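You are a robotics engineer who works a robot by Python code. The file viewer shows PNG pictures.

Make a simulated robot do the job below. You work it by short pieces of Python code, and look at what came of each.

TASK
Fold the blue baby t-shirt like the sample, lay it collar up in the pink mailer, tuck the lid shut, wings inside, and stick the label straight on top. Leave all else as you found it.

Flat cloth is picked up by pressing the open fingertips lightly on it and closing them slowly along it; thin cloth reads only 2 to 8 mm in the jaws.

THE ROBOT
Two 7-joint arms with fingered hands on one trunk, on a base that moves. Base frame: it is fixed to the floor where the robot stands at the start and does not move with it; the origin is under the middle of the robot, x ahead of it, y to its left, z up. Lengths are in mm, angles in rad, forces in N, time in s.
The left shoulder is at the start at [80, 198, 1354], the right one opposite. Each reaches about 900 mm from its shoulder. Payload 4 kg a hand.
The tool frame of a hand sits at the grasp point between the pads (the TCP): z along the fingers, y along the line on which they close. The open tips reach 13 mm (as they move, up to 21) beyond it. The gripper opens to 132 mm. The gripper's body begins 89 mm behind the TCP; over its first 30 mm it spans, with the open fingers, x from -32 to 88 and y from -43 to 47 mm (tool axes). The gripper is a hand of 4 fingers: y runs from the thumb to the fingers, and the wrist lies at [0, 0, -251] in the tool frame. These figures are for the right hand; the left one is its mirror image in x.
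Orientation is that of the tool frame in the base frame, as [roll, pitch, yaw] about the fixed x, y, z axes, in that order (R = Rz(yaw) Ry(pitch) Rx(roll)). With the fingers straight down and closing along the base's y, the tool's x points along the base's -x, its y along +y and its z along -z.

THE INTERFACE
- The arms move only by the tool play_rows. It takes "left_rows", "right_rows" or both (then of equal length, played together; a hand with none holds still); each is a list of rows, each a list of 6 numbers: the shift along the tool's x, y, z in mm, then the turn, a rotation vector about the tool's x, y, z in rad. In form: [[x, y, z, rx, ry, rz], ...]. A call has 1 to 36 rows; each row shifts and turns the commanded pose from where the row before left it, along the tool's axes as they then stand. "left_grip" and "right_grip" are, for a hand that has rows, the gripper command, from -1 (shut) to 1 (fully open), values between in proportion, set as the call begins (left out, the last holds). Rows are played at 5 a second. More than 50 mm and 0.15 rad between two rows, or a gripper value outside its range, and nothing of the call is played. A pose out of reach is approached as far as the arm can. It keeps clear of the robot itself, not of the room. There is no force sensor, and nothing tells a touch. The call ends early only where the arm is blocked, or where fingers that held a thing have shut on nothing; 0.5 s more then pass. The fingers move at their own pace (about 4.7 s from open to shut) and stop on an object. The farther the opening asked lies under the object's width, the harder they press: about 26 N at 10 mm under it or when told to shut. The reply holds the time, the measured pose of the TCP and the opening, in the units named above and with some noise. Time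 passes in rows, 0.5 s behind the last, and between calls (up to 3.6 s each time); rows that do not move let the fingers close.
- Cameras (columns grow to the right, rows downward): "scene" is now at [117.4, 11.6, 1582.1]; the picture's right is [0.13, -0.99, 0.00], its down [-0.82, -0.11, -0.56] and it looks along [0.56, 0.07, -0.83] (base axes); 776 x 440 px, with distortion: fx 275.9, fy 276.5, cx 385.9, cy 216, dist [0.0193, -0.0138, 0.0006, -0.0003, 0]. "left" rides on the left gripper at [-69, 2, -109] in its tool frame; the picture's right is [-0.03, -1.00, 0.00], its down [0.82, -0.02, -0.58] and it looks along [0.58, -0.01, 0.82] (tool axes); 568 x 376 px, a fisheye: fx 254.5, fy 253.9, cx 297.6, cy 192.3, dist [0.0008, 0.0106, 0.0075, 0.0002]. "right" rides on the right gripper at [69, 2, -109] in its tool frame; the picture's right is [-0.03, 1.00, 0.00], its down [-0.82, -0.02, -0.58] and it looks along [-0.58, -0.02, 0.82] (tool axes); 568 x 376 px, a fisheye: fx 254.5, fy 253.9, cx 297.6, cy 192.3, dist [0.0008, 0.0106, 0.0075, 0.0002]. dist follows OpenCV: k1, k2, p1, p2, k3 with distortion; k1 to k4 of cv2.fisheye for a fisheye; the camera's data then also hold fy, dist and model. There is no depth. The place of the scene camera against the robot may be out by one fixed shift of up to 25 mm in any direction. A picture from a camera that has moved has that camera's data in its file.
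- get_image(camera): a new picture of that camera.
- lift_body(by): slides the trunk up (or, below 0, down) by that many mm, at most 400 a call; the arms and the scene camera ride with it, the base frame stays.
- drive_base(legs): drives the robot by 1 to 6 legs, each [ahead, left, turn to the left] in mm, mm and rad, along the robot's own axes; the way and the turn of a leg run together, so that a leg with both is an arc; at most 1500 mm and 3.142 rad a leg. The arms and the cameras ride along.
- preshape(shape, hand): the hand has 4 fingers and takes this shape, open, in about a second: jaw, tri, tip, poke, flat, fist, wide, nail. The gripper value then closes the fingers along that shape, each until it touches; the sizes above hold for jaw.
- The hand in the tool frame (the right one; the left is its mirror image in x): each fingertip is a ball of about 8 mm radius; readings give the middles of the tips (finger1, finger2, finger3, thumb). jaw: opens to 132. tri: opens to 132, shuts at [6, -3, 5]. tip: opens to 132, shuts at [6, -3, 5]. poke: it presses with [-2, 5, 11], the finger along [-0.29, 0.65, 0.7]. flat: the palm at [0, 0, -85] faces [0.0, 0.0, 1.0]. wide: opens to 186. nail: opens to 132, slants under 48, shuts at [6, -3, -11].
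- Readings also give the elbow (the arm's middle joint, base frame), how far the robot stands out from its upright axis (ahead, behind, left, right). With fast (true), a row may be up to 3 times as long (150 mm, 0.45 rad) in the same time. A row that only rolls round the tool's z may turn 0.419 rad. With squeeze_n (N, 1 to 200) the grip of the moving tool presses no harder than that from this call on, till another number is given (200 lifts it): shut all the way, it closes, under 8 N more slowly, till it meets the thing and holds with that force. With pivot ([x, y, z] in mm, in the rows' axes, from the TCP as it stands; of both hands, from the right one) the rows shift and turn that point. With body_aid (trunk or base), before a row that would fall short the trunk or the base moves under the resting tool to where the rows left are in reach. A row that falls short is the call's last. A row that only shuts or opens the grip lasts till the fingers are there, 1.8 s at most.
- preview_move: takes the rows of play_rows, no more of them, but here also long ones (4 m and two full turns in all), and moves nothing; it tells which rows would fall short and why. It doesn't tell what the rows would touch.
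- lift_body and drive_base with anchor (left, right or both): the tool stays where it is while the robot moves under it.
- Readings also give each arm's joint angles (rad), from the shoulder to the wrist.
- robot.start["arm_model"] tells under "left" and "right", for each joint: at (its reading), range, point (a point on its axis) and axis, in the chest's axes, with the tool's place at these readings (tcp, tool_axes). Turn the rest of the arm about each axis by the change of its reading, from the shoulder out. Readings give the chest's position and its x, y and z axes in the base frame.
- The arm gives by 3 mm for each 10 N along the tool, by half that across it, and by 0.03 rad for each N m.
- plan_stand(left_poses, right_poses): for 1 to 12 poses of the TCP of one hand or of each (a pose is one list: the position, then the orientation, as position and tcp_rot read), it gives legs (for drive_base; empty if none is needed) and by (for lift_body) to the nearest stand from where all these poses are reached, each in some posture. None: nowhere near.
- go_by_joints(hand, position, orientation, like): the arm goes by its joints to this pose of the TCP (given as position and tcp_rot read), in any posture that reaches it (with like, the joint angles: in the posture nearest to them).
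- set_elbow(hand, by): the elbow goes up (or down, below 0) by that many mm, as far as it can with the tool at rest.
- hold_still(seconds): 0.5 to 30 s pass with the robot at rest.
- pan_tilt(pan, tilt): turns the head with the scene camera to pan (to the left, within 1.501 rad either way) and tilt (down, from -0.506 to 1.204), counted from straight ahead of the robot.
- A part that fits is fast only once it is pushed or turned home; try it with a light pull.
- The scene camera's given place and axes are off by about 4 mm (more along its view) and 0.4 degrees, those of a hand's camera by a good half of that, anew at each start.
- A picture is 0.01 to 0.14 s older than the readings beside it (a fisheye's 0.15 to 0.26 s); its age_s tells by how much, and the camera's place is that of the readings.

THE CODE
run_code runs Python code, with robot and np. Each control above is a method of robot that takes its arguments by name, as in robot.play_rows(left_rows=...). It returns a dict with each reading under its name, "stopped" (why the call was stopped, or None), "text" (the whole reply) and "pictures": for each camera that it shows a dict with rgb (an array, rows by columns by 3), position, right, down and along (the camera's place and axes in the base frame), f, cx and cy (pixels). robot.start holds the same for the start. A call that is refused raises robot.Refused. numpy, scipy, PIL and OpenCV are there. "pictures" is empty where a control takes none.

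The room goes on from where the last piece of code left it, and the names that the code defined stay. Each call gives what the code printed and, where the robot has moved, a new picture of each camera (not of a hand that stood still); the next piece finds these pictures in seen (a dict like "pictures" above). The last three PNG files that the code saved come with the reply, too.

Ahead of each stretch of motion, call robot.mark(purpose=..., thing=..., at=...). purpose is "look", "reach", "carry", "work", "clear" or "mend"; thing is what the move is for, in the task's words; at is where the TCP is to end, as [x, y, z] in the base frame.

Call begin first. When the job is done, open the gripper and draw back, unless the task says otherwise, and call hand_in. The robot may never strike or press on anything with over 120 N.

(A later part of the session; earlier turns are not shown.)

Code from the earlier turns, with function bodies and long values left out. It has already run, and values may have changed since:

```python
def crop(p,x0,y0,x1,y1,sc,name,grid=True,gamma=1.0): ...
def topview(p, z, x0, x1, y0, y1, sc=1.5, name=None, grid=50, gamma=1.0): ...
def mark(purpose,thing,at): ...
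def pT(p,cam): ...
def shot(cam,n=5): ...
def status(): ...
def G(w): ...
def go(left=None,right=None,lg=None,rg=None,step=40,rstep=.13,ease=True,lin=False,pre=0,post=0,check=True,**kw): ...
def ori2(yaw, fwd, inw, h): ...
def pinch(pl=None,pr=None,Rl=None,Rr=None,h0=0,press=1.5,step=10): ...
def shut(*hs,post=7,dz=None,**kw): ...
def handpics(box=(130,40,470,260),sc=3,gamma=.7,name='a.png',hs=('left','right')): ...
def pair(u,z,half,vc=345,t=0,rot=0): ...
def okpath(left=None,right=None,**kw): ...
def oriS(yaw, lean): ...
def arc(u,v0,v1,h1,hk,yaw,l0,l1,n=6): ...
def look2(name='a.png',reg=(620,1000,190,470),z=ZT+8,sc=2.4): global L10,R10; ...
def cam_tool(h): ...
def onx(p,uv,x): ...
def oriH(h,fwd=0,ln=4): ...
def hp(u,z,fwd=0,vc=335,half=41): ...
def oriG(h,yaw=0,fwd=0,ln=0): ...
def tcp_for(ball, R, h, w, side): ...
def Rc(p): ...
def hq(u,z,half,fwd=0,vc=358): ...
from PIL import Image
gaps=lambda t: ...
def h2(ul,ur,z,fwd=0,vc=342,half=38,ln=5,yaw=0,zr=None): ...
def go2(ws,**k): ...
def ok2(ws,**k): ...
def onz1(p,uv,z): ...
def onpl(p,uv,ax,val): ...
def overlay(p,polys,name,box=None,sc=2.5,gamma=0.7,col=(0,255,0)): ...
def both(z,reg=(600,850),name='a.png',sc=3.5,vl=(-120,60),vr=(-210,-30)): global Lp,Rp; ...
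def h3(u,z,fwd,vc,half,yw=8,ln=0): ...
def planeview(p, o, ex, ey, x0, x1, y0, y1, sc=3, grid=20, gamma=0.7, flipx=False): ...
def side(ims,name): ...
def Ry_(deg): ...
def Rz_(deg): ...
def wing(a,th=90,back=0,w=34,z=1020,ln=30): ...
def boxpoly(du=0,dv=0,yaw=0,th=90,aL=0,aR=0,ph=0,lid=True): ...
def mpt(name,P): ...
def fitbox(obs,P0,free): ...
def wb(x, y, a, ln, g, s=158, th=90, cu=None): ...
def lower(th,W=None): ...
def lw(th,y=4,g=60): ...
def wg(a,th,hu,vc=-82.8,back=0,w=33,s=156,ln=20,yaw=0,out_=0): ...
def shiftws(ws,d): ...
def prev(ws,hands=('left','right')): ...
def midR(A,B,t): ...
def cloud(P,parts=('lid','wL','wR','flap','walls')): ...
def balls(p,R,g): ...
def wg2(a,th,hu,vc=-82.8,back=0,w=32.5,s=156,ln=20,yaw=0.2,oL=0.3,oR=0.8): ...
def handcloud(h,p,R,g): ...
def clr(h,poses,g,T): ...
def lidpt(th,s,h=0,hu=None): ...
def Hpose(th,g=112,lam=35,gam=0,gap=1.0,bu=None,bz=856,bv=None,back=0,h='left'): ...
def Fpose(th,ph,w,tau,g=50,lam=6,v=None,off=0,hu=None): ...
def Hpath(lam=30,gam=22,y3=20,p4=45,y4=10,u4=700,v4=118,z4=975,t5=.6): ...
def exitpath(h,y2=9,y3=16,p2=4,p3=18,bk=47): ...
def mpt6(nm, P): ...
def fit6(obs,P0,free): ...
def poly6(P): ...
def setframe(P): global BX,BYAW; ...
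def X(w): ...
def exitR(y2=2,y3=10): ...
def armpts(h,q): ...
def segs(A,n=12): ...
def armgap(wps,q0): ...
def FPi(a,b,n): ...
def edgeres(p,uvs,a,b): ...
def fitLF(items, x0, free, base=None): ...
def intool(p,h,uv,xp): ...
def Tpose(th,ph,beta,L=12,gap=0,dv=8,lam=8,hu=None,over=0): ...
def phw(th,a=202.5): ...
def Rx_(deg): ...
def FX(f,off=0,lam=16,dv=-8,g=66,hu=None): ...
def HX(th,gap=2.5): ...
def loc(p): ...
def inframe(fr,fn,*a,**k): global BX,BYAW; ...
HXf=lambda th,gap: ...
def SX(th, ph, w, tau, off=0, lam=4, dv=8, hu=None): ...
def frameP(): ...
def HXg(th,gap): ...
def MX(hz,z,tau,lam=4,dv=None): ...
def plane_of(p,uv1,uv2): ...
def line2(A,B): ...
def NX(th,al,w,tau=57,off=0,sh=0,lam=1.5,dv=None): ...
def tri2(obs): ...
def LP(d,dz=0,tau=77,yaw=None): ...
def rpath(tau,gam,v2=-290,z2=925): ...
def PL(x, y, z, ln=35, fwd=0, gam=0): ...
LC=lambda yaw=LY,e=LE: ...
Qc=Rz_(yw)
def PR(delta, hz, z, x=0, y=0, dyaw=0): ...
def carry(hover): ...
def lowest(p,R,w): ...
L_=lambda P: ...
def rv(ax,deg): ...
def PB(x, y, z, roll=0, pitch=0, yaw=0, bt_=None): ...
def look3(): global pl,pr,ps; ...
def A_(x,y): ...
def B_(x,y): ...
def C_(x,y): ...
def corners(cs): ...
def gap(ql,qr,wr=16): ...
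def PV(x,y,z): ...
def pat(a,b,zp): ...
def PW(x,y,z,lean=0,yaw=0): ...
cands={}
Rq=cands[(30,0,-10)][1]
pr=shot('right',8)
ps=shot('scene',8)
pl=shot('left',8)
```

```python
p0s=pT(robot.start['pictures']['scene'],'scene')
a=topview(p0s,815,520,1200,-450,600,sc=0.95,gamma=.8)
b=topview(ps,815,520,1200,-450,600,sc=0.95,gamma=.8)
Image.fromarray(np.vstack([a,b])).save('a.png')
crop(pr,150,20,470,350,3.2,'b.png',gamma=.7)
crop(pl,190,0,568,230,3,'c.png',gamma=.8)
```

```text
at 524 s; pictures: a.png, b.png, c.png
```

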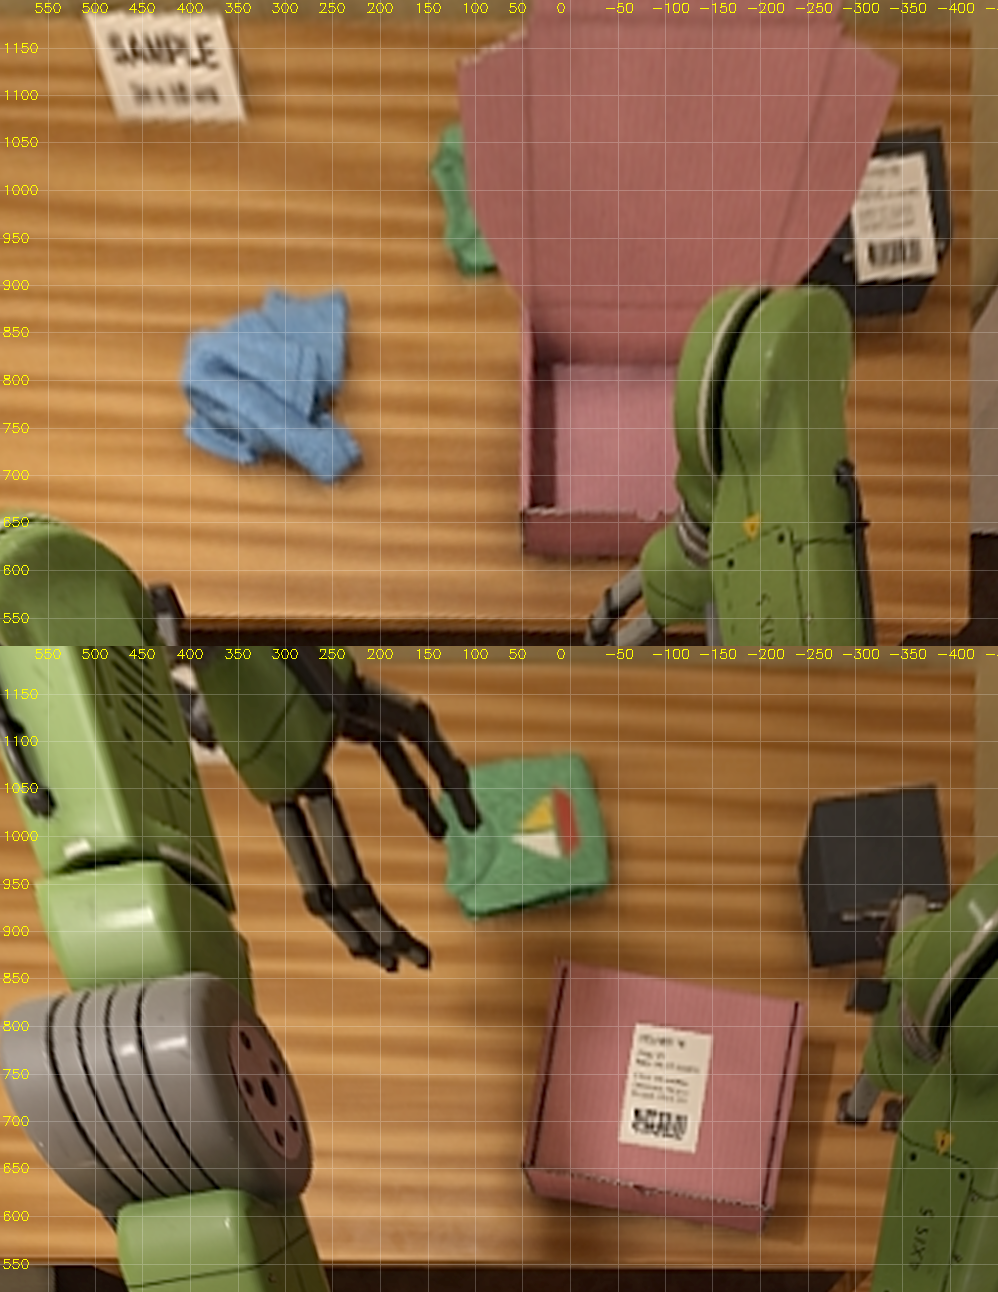

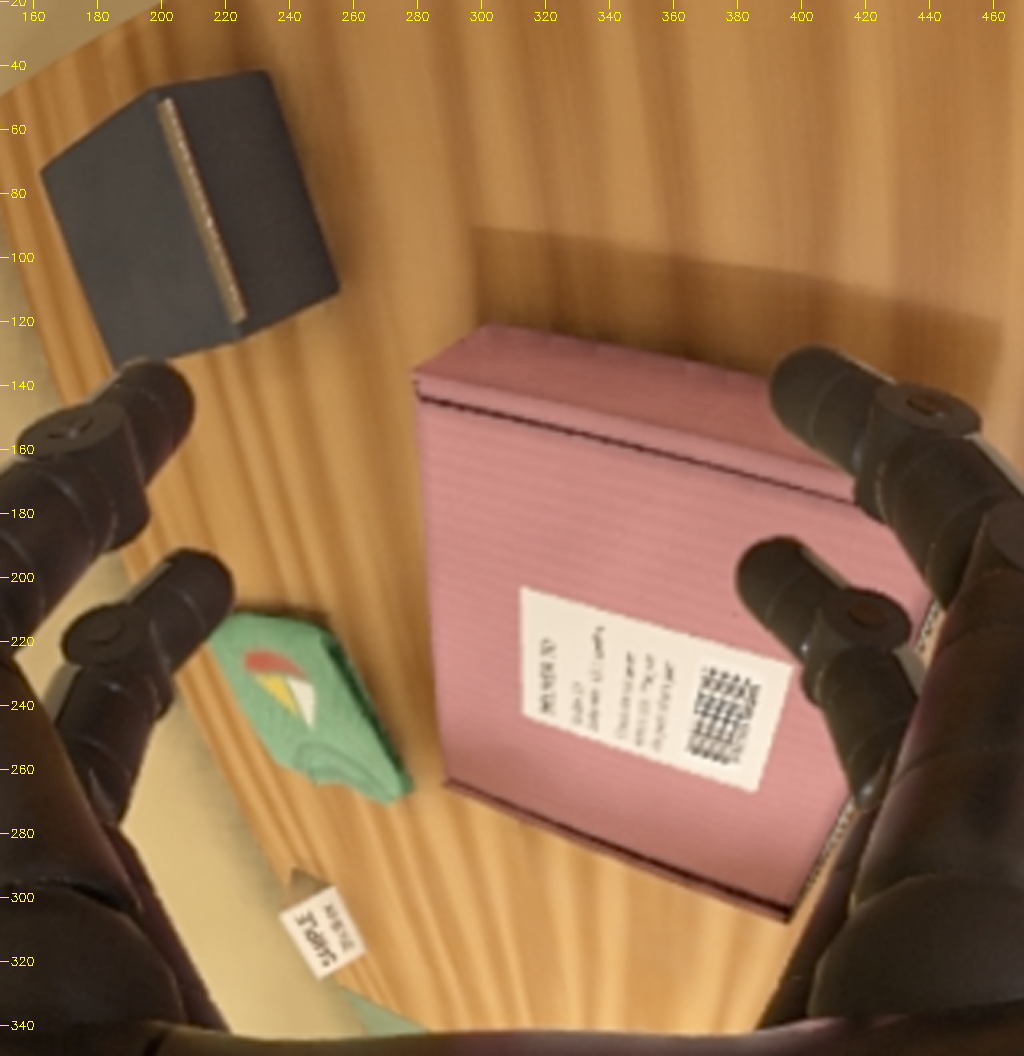

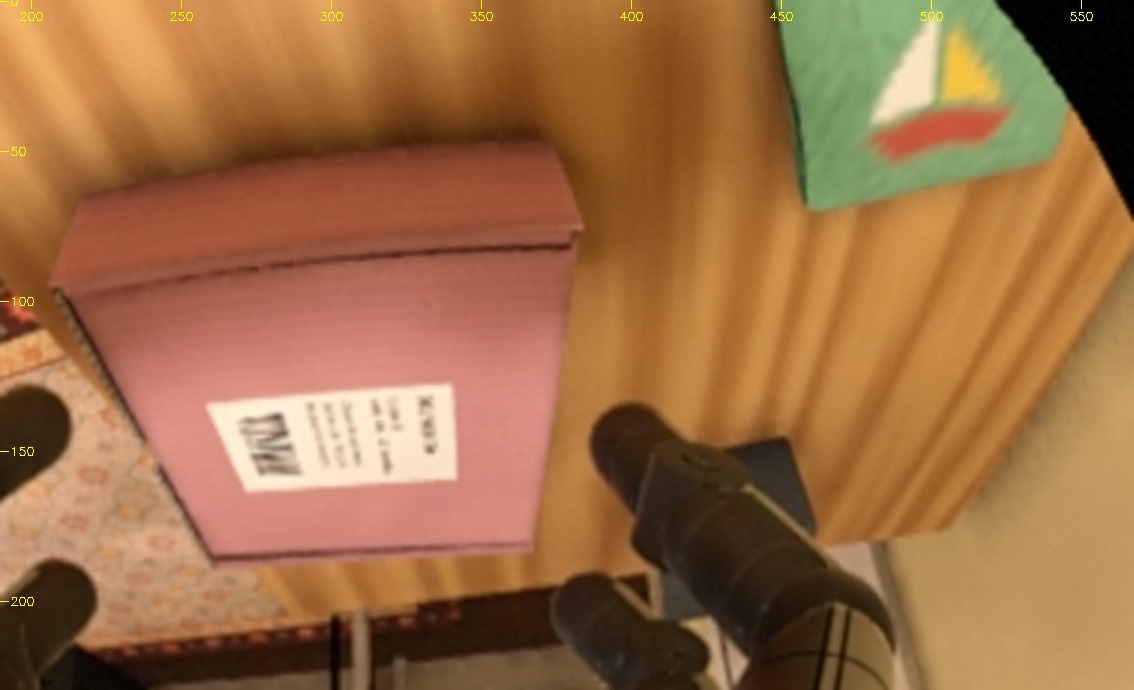

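Request:
hand_in()

```text
Handed in.
```

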